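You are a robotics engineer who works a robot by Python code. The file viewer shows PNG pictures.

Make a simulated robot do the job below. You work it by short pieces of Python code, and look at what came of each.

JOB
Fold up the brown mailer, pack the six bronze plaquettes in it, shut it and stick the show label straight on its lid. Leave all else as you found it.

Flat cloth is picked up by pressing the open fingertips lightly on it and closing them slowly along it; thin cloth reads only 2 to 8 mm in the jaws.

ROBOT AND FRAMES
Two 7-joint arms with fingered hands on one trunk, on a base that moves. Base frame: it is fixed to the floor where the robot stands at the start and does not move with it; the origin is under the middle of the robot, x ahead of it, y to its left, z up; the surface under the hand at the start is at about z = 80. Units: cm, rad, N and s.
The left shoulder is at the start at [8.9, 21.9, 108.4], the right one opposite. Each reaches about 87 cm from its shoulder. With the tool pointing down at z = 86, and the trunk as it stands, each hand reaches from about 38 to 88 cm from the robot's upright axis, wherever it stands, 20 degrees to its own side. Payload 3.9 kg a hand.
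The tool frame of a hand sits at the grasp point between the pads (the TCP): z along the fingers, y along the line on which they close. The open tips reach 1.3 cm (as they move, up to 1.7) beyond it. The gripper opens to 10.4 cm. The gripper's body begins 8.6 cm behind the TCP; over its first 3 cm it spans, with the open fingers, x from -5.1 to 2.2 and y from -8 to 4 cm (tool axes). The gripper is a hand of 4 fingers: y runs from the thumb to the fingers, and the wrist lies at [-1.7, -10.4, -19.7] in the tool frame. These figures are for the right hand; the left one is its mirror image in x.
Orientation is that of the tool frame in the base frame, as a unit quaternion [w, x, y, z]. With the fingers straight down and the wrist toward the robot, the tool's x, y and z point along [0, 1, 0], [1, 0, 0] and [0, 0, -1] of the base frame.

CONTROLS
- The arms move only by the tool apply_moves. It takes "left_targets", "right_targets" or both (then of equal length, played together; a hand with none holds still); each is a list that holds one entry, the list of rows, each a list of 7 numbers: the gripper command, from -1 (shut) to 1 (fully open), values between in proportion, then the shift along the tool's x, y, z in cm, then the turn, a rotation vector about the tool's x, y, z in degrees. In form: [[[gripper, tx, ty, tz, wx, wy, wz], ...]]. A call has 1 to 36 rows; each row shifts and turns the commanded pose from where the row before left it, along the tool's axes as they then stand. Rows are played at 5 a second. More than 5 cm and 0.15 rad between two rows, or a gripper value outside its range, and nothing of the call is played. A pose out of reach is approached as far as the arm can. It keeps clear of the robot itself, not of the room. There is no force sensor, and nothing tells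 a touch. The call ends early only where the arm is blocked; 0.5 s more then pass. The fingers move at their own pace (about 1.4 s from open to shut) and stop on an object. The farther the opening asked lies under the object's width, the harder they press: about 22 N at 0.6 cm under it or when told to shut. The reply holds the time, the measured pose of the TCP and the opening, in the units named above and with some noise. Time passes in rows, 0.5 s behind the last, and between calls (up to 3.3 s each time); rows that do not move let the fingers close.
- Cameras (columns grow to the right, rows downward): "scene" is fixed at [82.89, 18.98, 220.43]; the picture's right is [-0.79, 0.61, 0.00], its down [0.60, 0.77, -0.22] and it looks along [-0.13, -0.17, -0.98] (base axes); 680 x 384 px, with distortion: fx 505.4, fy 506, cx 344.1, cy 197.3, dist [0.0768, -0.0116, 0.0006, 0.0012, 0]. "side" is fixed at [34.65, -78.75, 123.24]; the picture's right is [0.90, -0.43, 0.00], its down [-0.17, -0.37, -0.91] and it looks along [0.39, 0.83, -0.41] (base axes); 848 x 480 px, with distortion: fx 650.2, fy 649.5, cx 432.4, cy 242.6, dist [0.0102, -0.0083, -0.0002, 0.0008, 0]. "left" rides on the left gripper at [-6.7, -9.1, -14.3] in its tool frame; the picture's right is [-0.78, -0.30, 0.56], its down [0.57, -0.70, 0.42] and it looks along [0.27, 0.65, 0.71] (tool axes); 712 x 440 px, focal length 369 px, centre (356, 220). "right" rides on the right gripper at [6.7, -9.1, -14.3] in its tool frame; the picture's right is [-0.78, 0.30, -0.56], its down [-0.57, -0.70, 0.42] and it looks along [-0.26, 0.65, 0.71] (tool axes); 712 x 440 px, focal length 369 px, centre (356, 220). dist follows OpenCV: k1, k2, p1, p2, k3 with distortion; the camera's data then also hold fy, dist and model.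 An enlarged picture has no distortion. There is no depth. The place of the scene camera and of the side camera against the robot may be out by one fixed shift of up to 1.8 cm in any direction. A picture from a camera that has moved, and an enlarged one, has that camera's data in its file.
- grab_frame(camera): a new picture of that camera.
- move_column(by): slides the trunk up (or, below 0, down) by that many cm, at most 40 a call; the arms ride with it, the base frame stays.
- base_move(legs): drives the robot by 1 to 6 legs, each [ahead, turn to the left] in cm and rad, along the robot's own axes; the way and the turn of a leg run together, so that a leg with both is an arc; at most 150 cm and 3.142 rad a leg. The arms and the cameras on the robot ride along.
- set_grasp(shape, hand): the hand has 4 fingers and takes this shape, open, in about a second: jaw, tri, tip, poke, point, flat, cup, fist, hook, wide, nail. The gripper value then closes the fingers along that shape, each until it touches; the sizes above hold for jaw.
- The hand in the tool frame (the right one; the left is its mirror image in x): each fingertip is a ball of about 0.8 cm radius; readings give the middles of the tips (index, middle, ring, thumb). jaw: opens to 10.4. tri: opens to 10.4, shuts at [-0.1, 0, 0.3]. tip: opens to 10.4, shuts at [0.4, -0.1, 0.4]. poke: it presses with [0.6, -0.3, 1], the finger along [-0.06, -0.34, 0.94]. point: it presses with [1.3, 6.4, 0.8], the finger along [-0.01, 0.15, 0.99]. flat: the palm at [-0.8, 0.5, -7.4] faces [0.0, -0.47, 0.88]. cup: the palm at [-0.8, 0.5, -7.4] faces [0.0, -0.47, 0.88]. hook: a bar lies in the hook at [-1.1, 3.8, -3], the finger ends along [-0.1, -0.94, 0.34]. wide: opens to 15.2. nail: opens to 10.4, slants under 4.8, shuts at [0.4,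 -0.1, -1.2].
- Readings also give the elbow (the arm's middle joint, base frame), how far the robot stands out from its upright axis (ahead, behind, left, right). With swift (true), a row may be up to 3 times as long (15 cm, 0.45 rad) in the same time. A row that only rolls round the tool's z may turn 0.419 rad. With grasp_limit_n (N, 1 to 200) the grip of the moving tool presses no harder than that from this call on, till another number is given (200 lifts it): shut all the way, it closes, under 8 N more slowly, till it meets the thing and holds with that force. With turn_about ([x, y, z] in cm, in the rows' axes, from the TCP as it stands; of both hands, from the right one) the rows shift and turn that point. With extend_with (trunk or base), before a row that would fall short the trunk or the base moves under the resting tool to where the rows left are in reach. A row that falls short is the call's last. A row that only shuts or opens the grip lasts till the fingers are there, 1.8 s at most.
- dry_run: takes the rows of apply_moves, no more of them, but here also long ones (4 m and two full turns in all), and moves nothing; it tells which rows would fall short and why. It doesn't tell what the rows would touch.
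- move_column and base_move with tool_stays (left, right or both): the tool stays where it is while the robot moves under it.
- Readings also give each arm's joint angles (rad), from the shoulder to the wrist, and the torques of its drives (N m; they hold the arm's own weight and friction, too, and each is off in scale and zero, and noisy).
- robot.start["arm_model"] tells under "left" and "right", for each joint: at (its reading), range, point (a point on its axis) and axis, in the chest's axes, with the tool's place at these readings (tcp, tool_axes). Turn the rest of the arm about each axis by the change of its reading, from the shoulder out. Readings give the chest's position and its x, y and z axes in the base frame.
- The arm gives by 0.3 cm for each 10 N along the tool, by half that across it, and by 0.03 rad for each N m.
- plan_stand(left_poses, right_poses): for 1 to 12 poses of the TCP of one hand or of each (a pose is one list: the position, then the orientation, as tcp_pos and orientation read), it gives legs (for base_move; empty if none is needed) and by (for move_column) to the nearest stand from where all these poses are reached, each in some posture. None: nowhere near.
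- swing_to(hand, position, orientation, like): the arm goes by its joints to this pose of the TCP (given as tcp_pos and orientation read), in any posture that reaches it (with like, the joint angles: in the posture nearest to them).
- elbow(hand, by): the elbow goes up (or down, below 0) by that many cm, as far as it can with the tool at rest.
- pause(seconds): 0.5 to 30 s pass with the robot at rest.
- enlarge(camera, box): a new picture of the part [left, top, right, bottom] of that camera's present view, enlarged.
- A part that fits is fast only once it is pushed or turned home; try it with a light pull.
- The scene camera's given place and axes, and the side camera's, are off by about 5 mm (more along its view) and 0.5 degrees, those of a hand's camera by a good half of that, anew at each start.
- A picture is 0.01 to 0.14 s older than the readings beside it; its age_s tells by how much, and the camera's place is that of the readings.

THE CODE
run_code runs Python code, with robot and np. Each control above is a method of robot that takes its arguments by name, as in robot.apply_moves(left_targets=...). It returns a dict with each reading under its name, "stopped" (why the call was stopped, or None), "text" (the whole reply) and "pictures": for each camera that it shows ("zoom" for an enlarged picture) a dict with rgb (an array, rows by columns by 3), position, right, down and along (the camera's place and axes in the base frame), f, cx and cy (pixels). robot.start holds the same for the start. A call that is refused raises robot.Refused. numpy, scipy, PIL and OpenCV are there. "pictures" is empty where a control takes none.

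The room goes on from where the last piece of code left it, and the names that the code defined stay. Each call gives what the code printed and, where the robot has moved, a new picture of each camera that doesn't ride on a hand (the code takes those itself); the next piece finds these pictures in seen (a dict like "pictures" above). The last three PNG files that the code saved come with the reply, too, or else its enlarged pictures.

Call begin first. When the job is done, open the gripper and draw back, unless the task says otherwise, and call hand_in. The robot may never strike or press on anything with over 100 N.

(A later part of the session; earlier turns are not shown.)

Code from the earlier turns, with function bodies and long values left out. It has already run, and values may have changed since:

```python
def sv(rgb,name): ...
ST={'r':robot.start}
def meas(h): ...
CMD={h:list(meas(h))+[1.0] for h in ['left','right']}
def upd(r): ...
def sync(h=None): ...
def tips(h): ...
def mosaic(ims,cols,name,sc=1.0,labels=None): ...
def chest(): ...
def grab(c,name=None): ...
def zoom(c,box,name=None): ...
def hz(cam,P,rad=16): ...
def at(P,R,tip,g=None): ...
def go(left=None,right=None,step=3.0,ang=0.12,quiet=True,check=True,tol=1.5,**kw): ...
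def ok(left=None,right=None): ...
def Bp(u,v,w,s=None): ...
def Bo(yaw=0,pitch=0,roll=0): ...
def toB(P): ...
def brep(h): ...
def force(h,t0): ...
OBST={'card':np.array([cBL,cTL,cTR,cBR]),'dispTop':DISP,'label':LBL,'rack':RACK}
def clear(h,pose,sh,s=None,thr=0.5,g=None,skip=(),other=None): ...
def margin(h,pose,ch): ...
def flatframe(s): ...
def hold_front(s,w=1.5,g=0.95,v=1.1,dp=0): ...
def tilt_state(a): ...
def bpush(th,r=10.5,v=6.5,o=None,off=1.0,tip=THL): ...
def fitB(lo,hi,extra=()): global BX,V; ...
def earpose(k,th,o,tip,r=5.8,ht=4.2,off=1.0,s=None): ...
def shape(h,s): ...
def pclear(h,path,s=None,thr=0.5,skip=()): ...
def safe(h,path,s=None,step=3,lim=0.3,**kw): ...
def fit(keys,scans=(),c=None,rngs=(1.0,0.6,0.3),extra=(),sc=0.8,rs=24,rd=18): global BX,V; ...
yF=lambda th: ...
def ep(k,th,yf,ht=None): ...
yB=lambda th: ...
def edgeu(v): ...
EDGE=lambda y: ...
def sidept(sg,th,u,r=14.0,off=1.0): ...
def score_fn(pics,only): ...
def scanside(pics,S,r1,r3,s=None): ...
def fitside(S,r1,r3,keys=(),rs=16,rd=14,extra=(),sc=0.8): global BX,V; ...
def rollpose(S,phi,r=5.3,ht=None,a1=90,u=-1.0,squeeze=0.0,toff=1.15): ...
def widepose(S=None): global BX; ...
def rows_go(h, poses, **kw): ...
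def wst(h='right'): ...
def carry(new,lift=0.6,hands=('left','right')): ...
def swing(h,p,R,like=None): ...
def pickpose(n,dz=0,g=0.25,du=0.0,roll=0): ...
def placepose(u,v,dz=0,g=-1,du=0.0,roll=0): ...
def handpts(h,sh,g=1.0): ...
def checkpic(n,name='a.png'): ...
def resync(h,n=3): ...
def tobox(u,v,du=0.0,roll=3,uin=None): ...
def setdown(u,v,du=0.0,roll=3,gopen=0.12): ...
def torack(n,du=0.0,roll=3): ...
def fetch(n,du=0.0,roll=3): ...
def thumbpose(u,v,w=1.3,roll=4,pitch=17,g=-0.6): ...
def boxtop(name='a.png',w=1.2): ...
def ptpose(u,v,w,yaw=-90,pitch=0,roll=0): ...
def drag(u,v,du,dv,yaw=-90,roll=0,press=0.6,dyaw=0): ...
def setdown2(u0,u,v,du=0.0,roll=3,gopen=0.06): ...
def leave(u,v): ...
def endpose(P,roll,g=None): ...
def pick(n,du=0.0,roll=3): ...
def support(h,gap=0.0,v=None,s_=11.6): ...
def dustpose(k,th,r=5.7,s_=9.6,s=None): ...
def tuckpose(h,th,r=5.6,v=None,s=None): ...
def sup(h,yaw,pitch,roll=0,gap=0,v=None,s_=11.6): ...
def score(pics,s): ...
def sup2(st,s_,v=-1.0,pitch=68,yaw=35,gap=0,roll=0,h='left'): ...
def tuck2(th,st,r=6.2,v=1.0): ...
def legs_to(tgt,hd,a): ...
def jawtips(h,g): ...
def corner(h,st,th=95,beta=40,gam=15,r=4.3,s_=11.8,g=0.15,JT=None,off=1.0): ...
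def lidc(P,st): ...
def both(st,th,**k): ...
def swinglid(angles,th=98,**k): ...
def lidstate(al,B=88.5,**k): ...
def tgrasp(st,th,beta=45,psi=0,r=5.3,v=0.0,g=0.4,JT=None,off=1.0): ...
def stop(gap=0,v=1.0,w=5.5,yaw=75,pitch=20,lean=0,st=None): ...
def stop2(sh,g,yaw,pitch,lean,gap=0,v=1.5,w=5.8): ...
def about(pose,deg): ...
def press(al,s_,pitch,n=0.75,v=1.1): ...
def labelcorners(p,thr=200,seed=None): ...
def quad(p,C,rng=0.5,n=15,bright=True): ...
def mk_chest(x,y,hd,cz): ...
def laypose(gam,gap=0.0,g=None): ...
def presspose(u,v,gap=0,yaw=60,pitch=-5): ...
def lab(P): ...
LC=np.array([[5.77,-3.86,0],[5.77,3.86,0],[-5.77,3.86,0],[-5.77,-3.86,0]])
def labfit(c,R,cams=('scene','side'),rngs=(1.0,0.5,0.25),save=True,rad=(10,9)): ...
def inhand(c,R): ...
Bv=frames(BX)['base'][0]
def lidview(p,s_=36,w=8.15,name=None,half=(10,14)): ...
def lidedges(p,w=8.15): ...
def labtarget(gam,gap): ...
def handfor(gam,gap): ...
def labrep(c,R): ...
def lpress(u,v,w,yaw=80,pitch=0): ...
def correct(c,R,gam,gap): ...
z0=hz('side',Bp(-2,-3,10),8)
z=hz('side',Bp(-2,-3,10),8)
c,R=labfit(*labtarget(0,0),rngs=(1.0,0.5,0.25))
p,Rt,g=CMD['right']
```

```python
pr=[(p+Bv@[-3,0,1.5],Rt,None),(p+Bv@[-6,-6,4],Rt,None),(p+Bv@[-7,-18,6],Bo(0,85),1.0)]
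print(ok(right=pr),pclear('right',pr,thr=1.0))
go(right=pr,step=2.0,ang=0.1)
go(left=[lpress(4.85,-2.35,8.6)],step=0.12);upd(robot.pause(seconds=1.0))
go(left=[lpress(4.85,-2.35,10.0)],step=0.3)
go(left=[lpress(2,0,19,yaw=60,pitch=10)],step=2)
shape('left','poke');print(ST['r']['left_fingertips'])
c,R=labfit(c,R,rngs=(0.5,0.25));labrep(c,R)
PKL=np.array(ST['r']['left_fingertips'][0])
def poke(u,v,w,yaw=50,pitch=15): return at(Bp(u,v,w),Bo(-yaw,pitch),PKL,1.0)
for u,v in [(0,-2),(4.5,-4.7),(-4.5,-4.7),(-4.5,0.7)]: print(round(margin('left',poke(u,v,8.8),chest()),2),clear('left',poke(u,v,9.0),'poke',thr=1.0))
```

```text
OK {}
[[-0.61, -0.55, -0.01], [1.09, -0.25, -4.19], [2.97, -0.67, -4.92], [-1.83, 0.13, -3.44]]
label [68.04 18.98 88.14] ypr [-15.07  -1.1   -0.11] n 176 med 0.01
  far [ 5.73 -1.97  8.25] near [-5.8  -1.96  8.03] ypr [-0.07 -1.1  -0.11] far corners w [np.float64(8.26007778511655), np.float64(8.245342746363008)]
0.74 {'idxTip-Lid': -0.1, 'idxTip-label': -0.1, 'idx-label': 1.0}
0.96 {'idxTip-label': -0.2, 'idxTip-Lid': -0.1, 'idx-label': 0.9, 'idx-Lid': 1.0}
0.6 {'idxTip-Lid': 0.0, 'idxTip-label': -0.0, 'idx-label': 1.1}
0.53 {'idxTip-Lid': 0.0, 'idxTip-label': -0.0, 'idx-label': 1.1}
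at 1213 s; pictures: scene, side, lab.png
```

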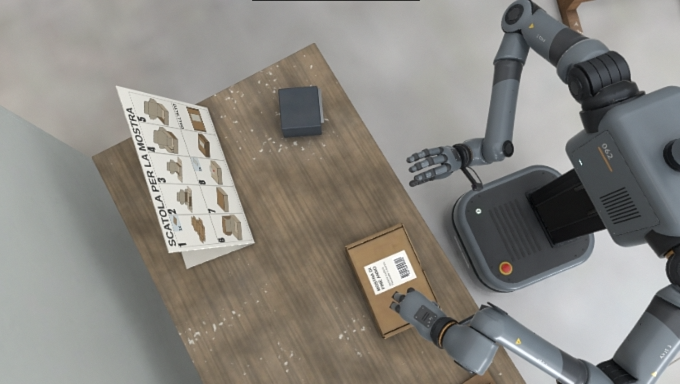

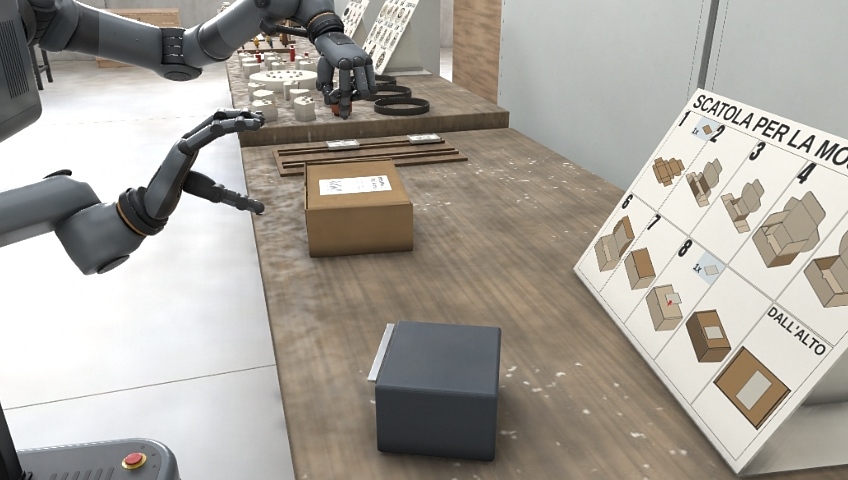

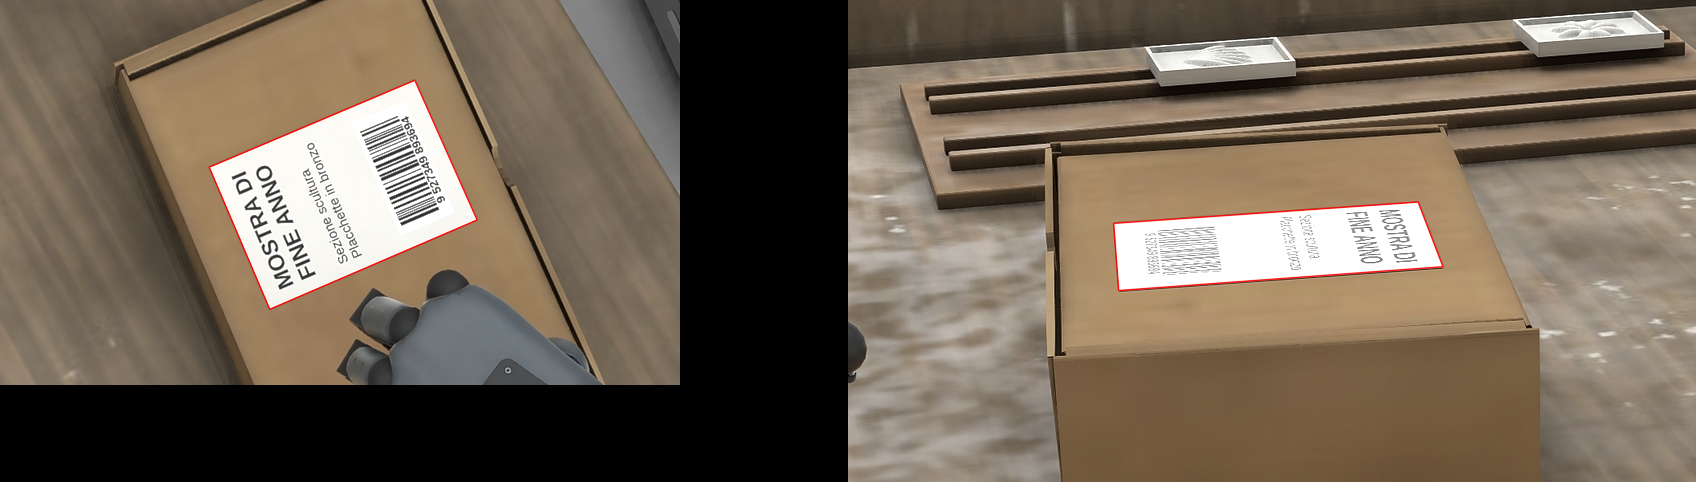

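```python
go(left=[poke(0,-2,11.5)],step=2);go(left=[poke(0,-2,9.4)],step=0.3)
def tq(n=3):
    a=[]
    for i in range(n): upd(robot.pause(seconds=0.5));a.append(ST['r']['left_joint torques'])
    return np.mean(a,0)
t0=tq()
for w in (8.9,8.5,8.2,7.9,7.6):
    go(left=[poke(0,-2,w)],step=0.15);t1=tq(2);ST['r']['left_joint torques']=list(t1);F=force('left',t0)
    print(w,'F',F,'tip',toB(tips('left'))[0],ST['r']['left_fingertips'][0],'err',(meas('left')[0]-CMD['left'][0]).round(2))
    if abs(F[2])>10: break
z=hz('side',Bp(-1,-3,9),10);sv(z['rgb'],'a.png')
```

```text
8.9 F [ 0.6 -0.3 -0.3] tip [ 0.09 -1.76  8.97] [-0.57, -0.76, 0.06] err [0.19 0.02 0.2 ]
8.5 F [-0.4  0.3  2.1] tip [ 0.99 -3.39  8.76] [-0.87, 1.05, 0.51] err [0.12 0.03 0.34]
8.2 F [-0.5 -0.4  5.6] tip [ 0.57 -2.71  8.67] [-0.7, 0.16, 0.28] err [ 0.13 -0.11  0.57]
7.9 F [-0.9  0.   9.3] tip [ 0.47 -2.62  8.65] [-0.72, -0.01, 0.25] err [ 0.14 -0.14  0.86]
7.6 F [ 0.   0.1 13.1] tip [ 0.46 -2.6   8.44] [-0.69, 0.15, 0.34] err [0.04 0.03 0.99]
at 1227 s; pictures: scene, side, a.png
```

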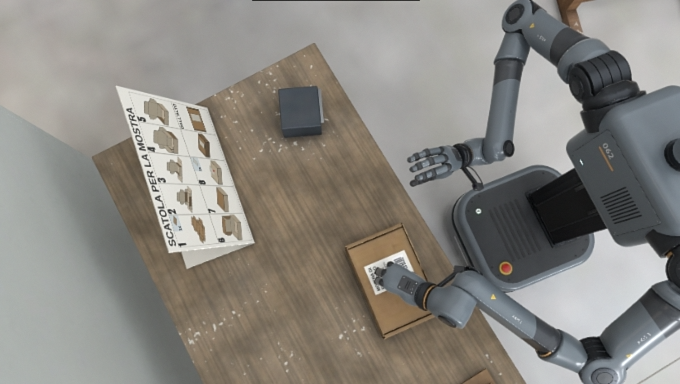

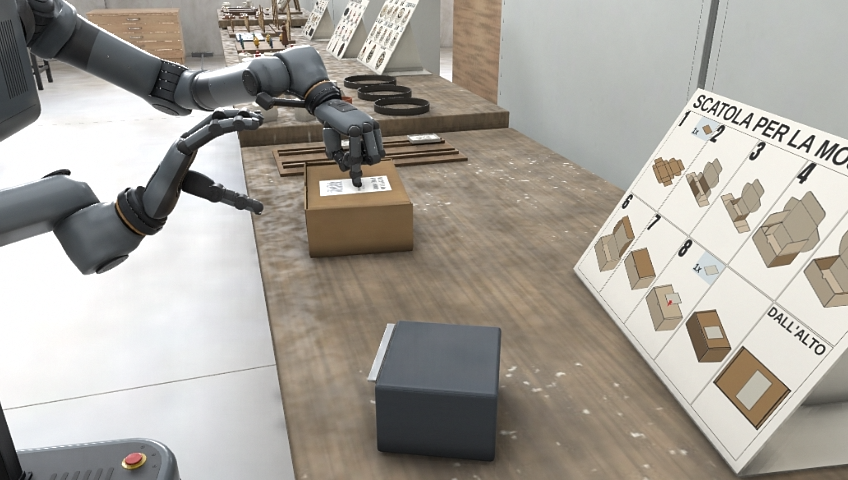

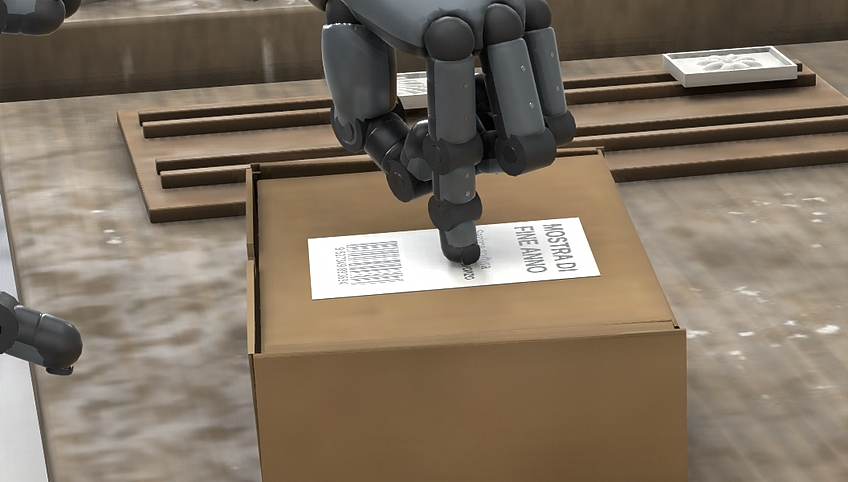

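```python
go(left=[poke(0,-2,10.2)],step=0.4)
c,R=labfit(c,R,rngs=(0.5,0.25),save=False);labrep(c,R)
pts=[(2.2,-2),(4.5,-2),(4.5,-4.5),(2.0,-4.5),(-1.0,-4.5),(-4.4,-4.5),(-4.4,-2),(-2.2,-2),(-4.4,0.5),(-1.0,0.5),(2.0,0.5),(4.5,0.5)]
for u,v in pts:
    uu,vv=u-0.4,v+0.55;w0=7.85+0.03*u
    go(left=[poke(uu,vv,10.0)],step=1.5);go(left=[poke(uu,vv,w0)],step=0.3);upd(robot.pause(seconds=0.6))
    print((u,v),toB(tips('left'))[0],'err z',round(float(meas('left')[0][2]-CMD['left'][0][2]),2))
    go(left=[poke(uu,vv,10.0)],step=0.6)
go(left=[poke(0,4,16),poke(-4,16,20)],step=2.5)
c,R=labfit(c,R,rngs=(0.5,0.25));labrep(c,R)
```

```text
label [68.04 18.99 88.03] ypr [-15.15  -1.81  -0.09] n 155 med 0.009
  far [ 5.73 -1.97  8.22] near [-5.8  -1.94  7.85] ypr [-0.15 -1.81 -0.09] far corners w [np.float64(8.222266299053047), np.float64(8.21077508029525)]
(2.2, -2) [ 2.18 -1.97  8.72] err z 0.93
(4.5, -2) [ 4.49 -1.89  8.76] err z 0.92
(4.5, -4.5) [ 4.55 -4.49  8.68] err z 0.84
(2.0, -4.5) [ 2.02 -4.49  8.55] err z 0.92
(-1.0, -4.5) [-1.15 -4.42  8.7 ] err z 1.02
(-4.4, -4.5) [-4.38 -4.59  8.51] err z 0.96
(-4.4, -2) [-4.43 -2.17  8.42] err z 0.87
(-2.2, -2) [-2.33 -2.15  8.51] err z 0.89
(-4.4, 0.5) [-4.38  0.4   8.49] err z 0.94
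(-1.0, 0.5) [-0.8   0.47  8.46] err z 0.81
(2.0, 0.5) [2.04 0.48 8.69] err z 0.95
(4.5, 0.5) [4.63 0.27 8.77] err z 0.95
label [68.04 18.97 88.04] ypr [-15.07  -1.8   -0.06] n 176 med 0.012
  far [ 5.73 -1.97  8.22] near [-5.8  -1.96  7.86] ypr [-0.07 -1.8  -0.06] far corners w [np.float64(8.225156206134471), np.float64(8.217475419061415)]
at 1286 s; pictures: scene, side, lab.png
```

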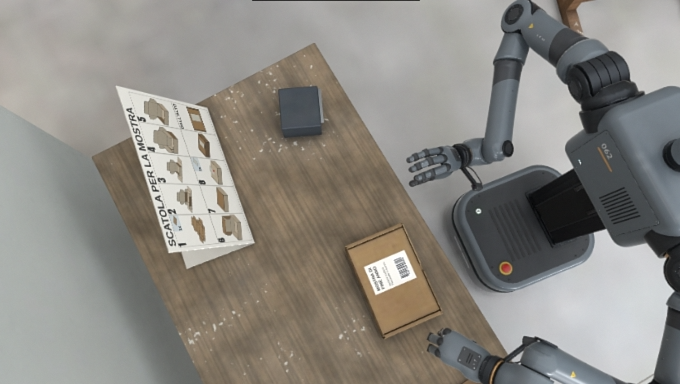

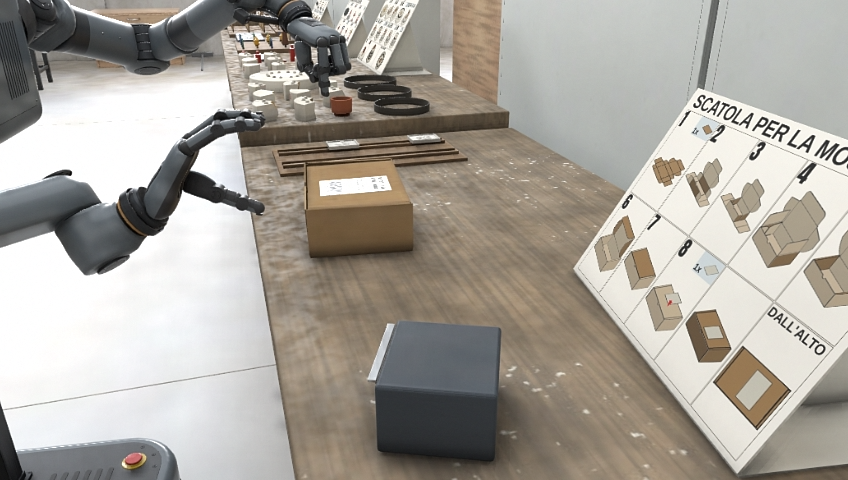

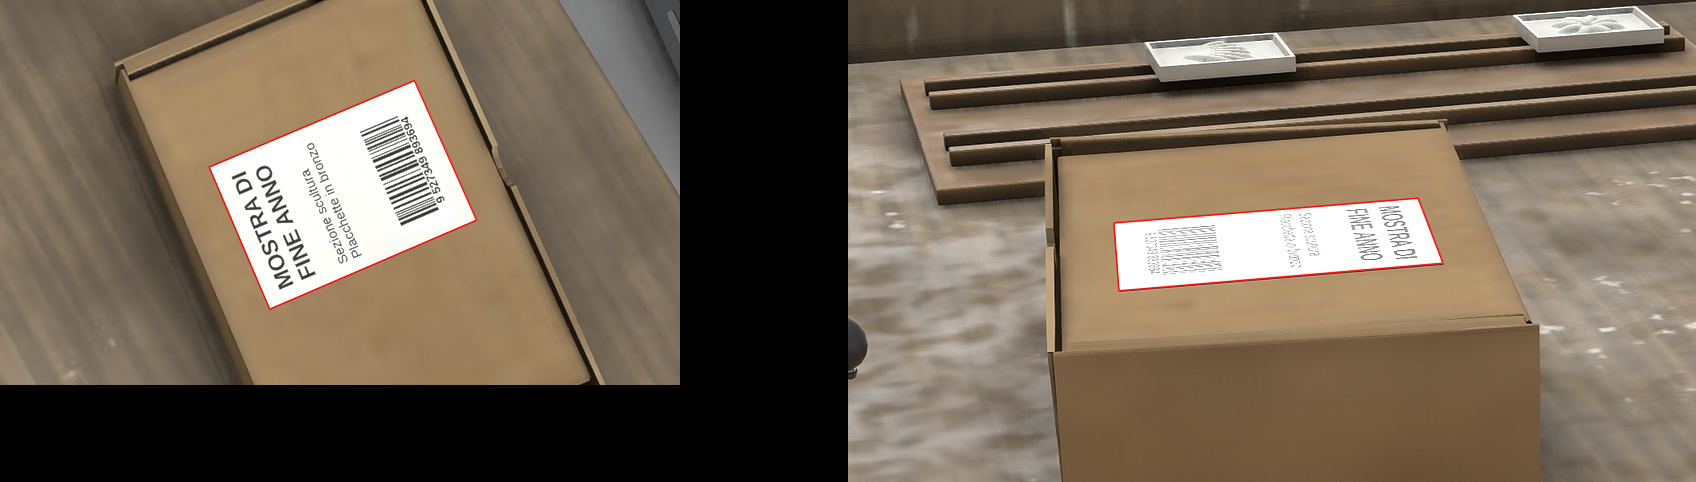

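```python
go(left=[poke(2,2,14),poke(3.0,-2.5,10.0)],step=2.5)
go(left=[poke(3.0,-2.5,8.35)],step=0.3)
print(toB(tips('left'))[0])
go(left=[poke(3.0,-0.7,8.35)],step=0.25)
print(toB(tips('left'))[0],(meas('left')[0]-CMD['left'][0]).round(2))
go(left=[poke(3.0,-0.7,10.0)],step=0.5)
go(left=[poke(0,6,16),poke(-4,16,20)],step=2.5)
c,R=labfit(c,R,rngs=(0.8,0.5,0.25));labrep(c,R)
pz=hz('scene',Bp(0,0,8),16);print(lidedges(pz));lidview(pz,name='a.png');
```

```text
[ 3.36 -3.09  8.59]
[ 3.32 -1.44  8.6 ] [-0.03 -0.17  0.42]
label [68.04 18.98 88.04] ypr [-15.06  -1.79  -0.06] n 176 med 0.015
  far [ 5.73 -1.97  8.22] near [-5.8  -1.96  7.86] ypr [-0.06 -1.79 -0.06] far corners w [np.float64(8.224211444808262), np.float64(8.216198654511132)]
{'L': (np.float64(11.5), np.float64(0.05)), 'R': (np.float64(-11.59), np.float64(-0.16)), 'F': (np.float64(-7.89), np.float64(-0.04))}
at 1295 s; pictures: scene, side, lab.png, a.png
```

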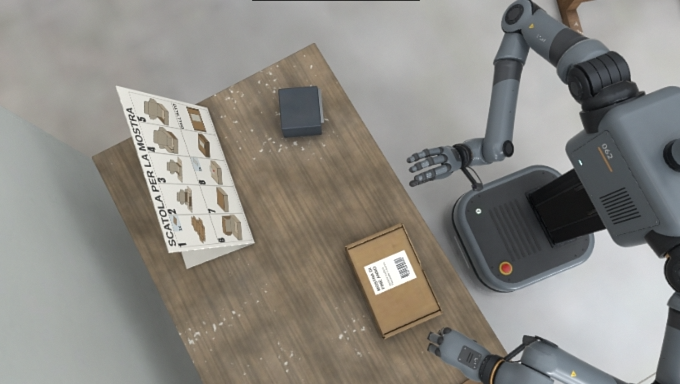

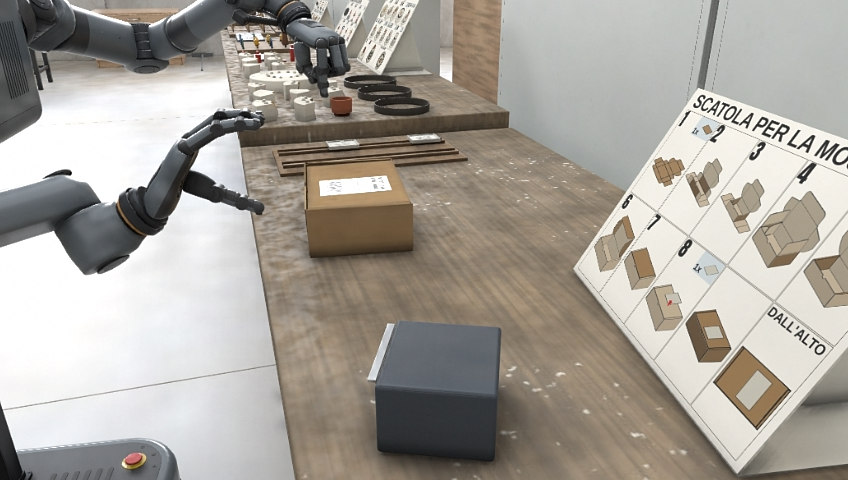

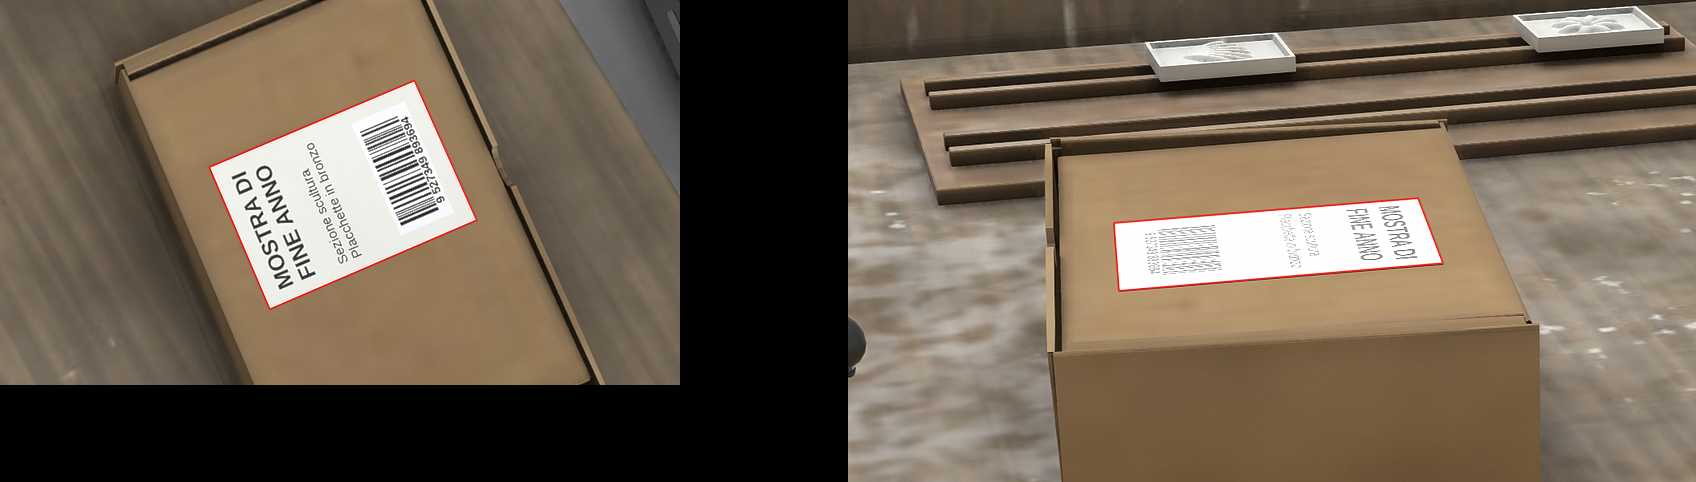

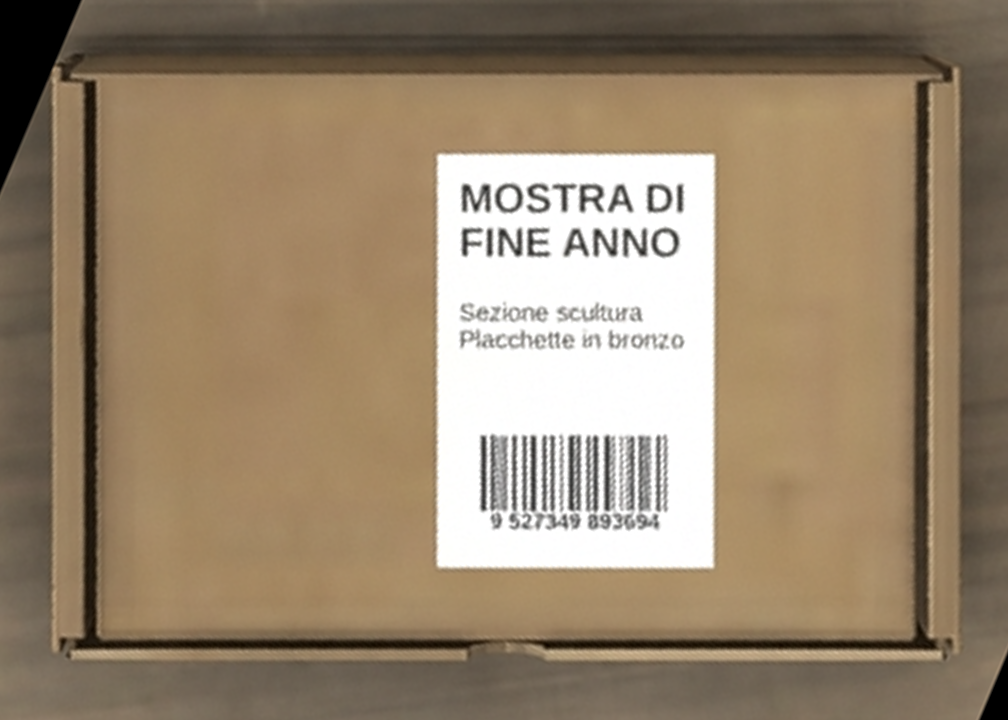

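```python
go(left=[(Bp(-8,24,27),Bo(-40,20),1.0)],step=3)
shape('left','jaw')
p,Rt,g=CMD['right'];go(right=[(p+Bv@[3,-2,4],Rt,1.0)],step=2)
upd(robot.base_move(legs=[[-14,0]]));sync()
upd(robot.pause(seconds=20))
print(ST['r']['left_width'],ST['r']['right_width'],ST['r']['robot x, y, heading']);brep('left');brep('right')
c,R=labfit(c,R,rngs=(0.5,0.25),save=False);labrep(c,R)
st_=robot.start['pictures'];now={k:grab(k) for k in ('scene','side')}
mosaic([st_['scene']['rgb'],now['scene']['rgb'],st_['side']['rgb'],now['side']['rgb']],2,'m.png',1.0)
z=zoom('side',[260,120,480,270]);sv(z['rgb'],'a.png')
```

```text
9.54 10.14 [-5.53, 40.69, -0.277]
left tcpB [-21.97  23.78  27.18] err [-0.13  0.04  0.07] w 9.54 tipsB [[-18.6, 19.3, 28.9], [-16.9, 21.0, 28.9], [-15.5, 22.9, 29.2], [-26.2, 27.4, 25.0]]
right tcpB [-24.62 -22.08  21.84] err [-0.11 -0.01  0.12] w 10.14 tipsB [[-23.9, -20.9, 27.7], [-23.8, -23.1, 27.9], [-24.0, -25.5, 27.8], [-25.1, -22.1, 15.8]]
label [68.04 18.98 88.04] ypr [-15.06  -1.81  -0.05] n 176 med 0.013
  far [ 5.73 -1.97  8.22] near [-5.8  -1.96  7.86] ypr [-0.06 -1.81 -0.05] far corners w [np.float64(8.22479055014864), np.float64(8.218556184817189)]
at 1326 s; pictures: scene, side, m.png, a.png
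```

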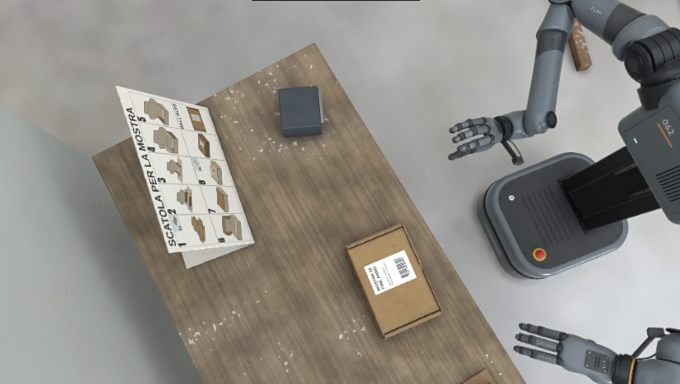

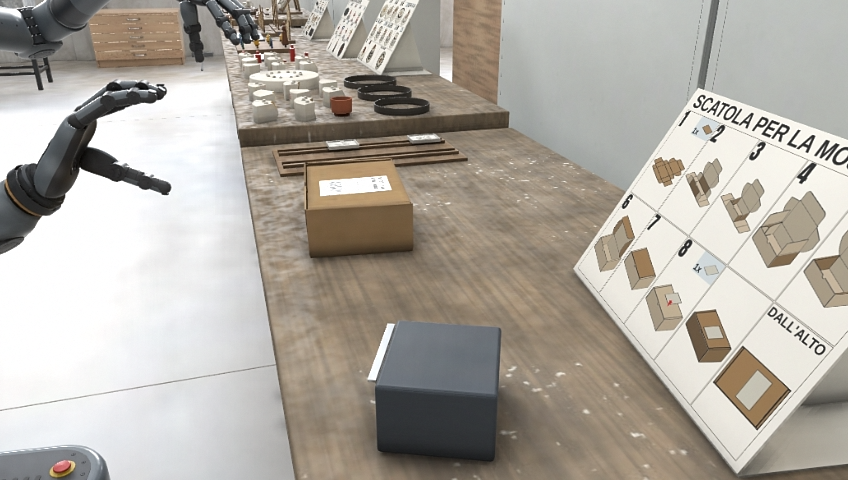

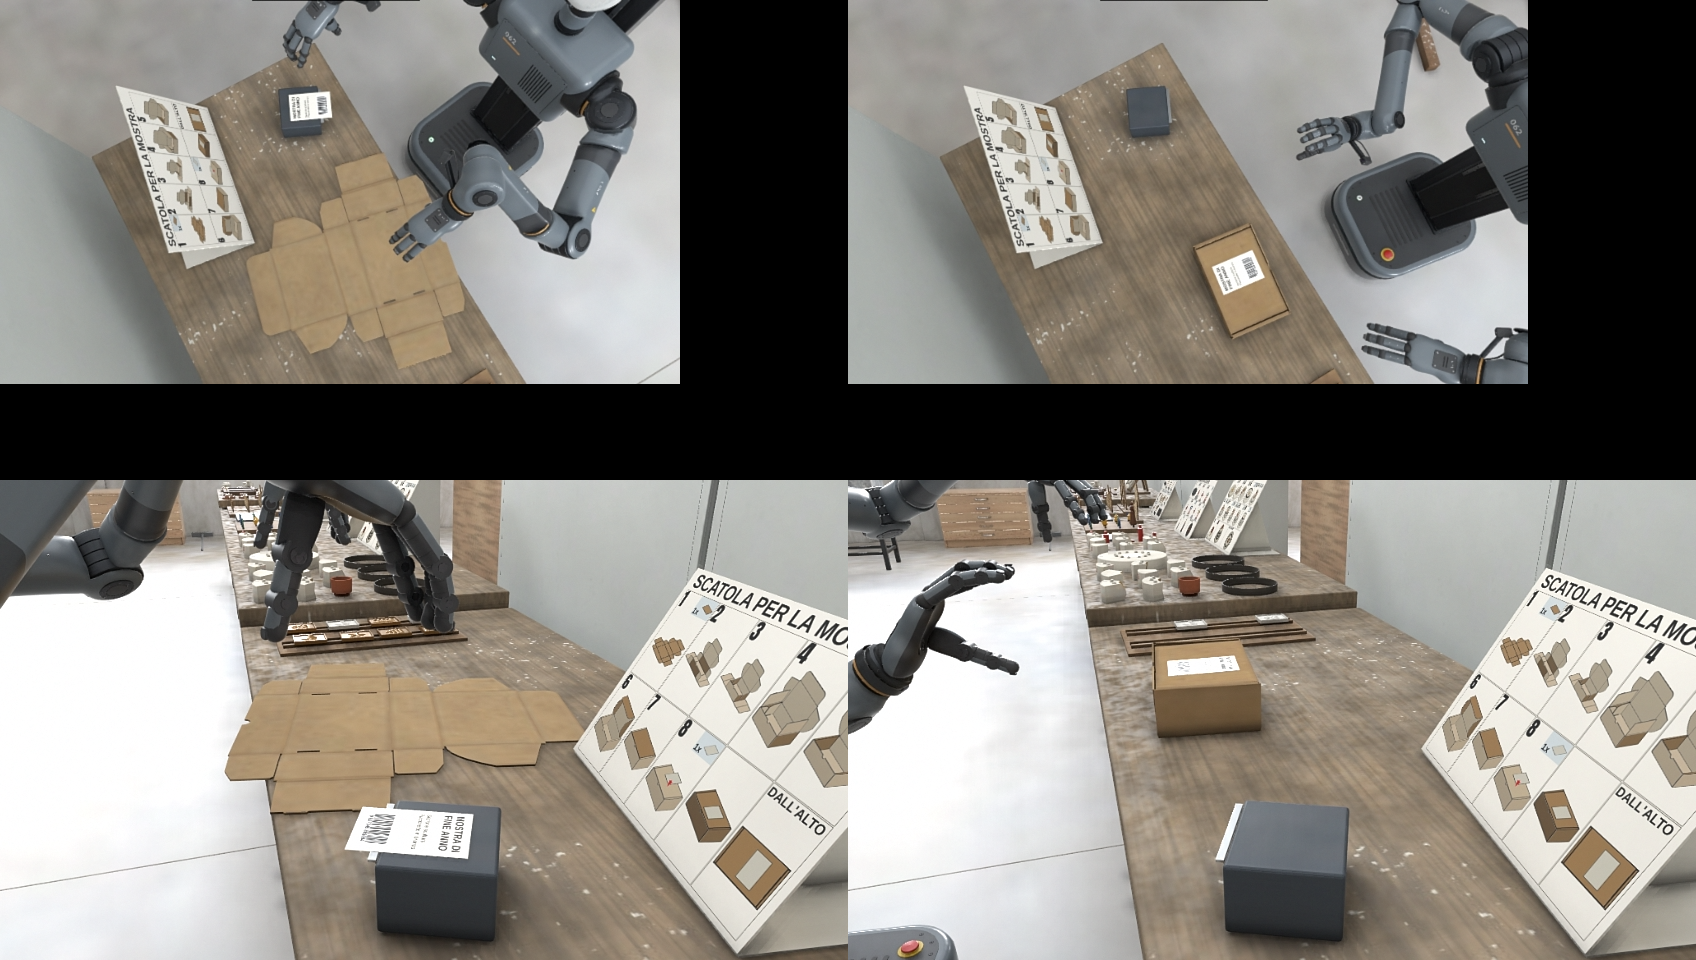

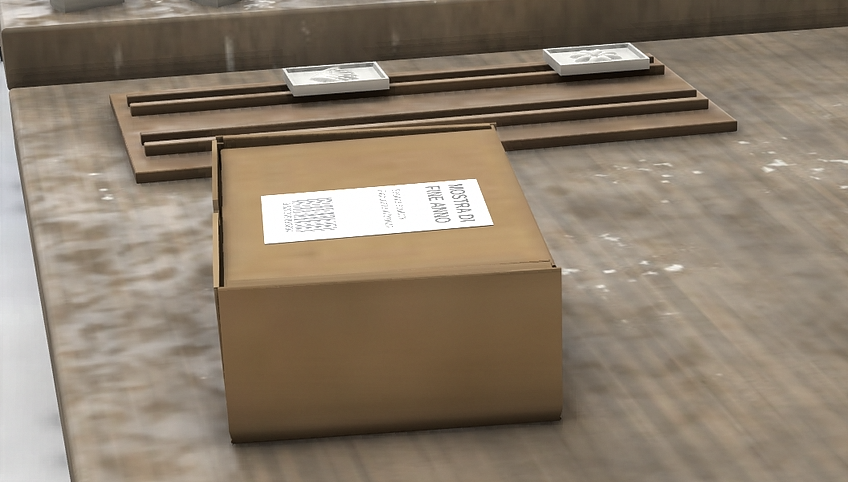

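Request:
hand_in()

```text
Handed in.
```

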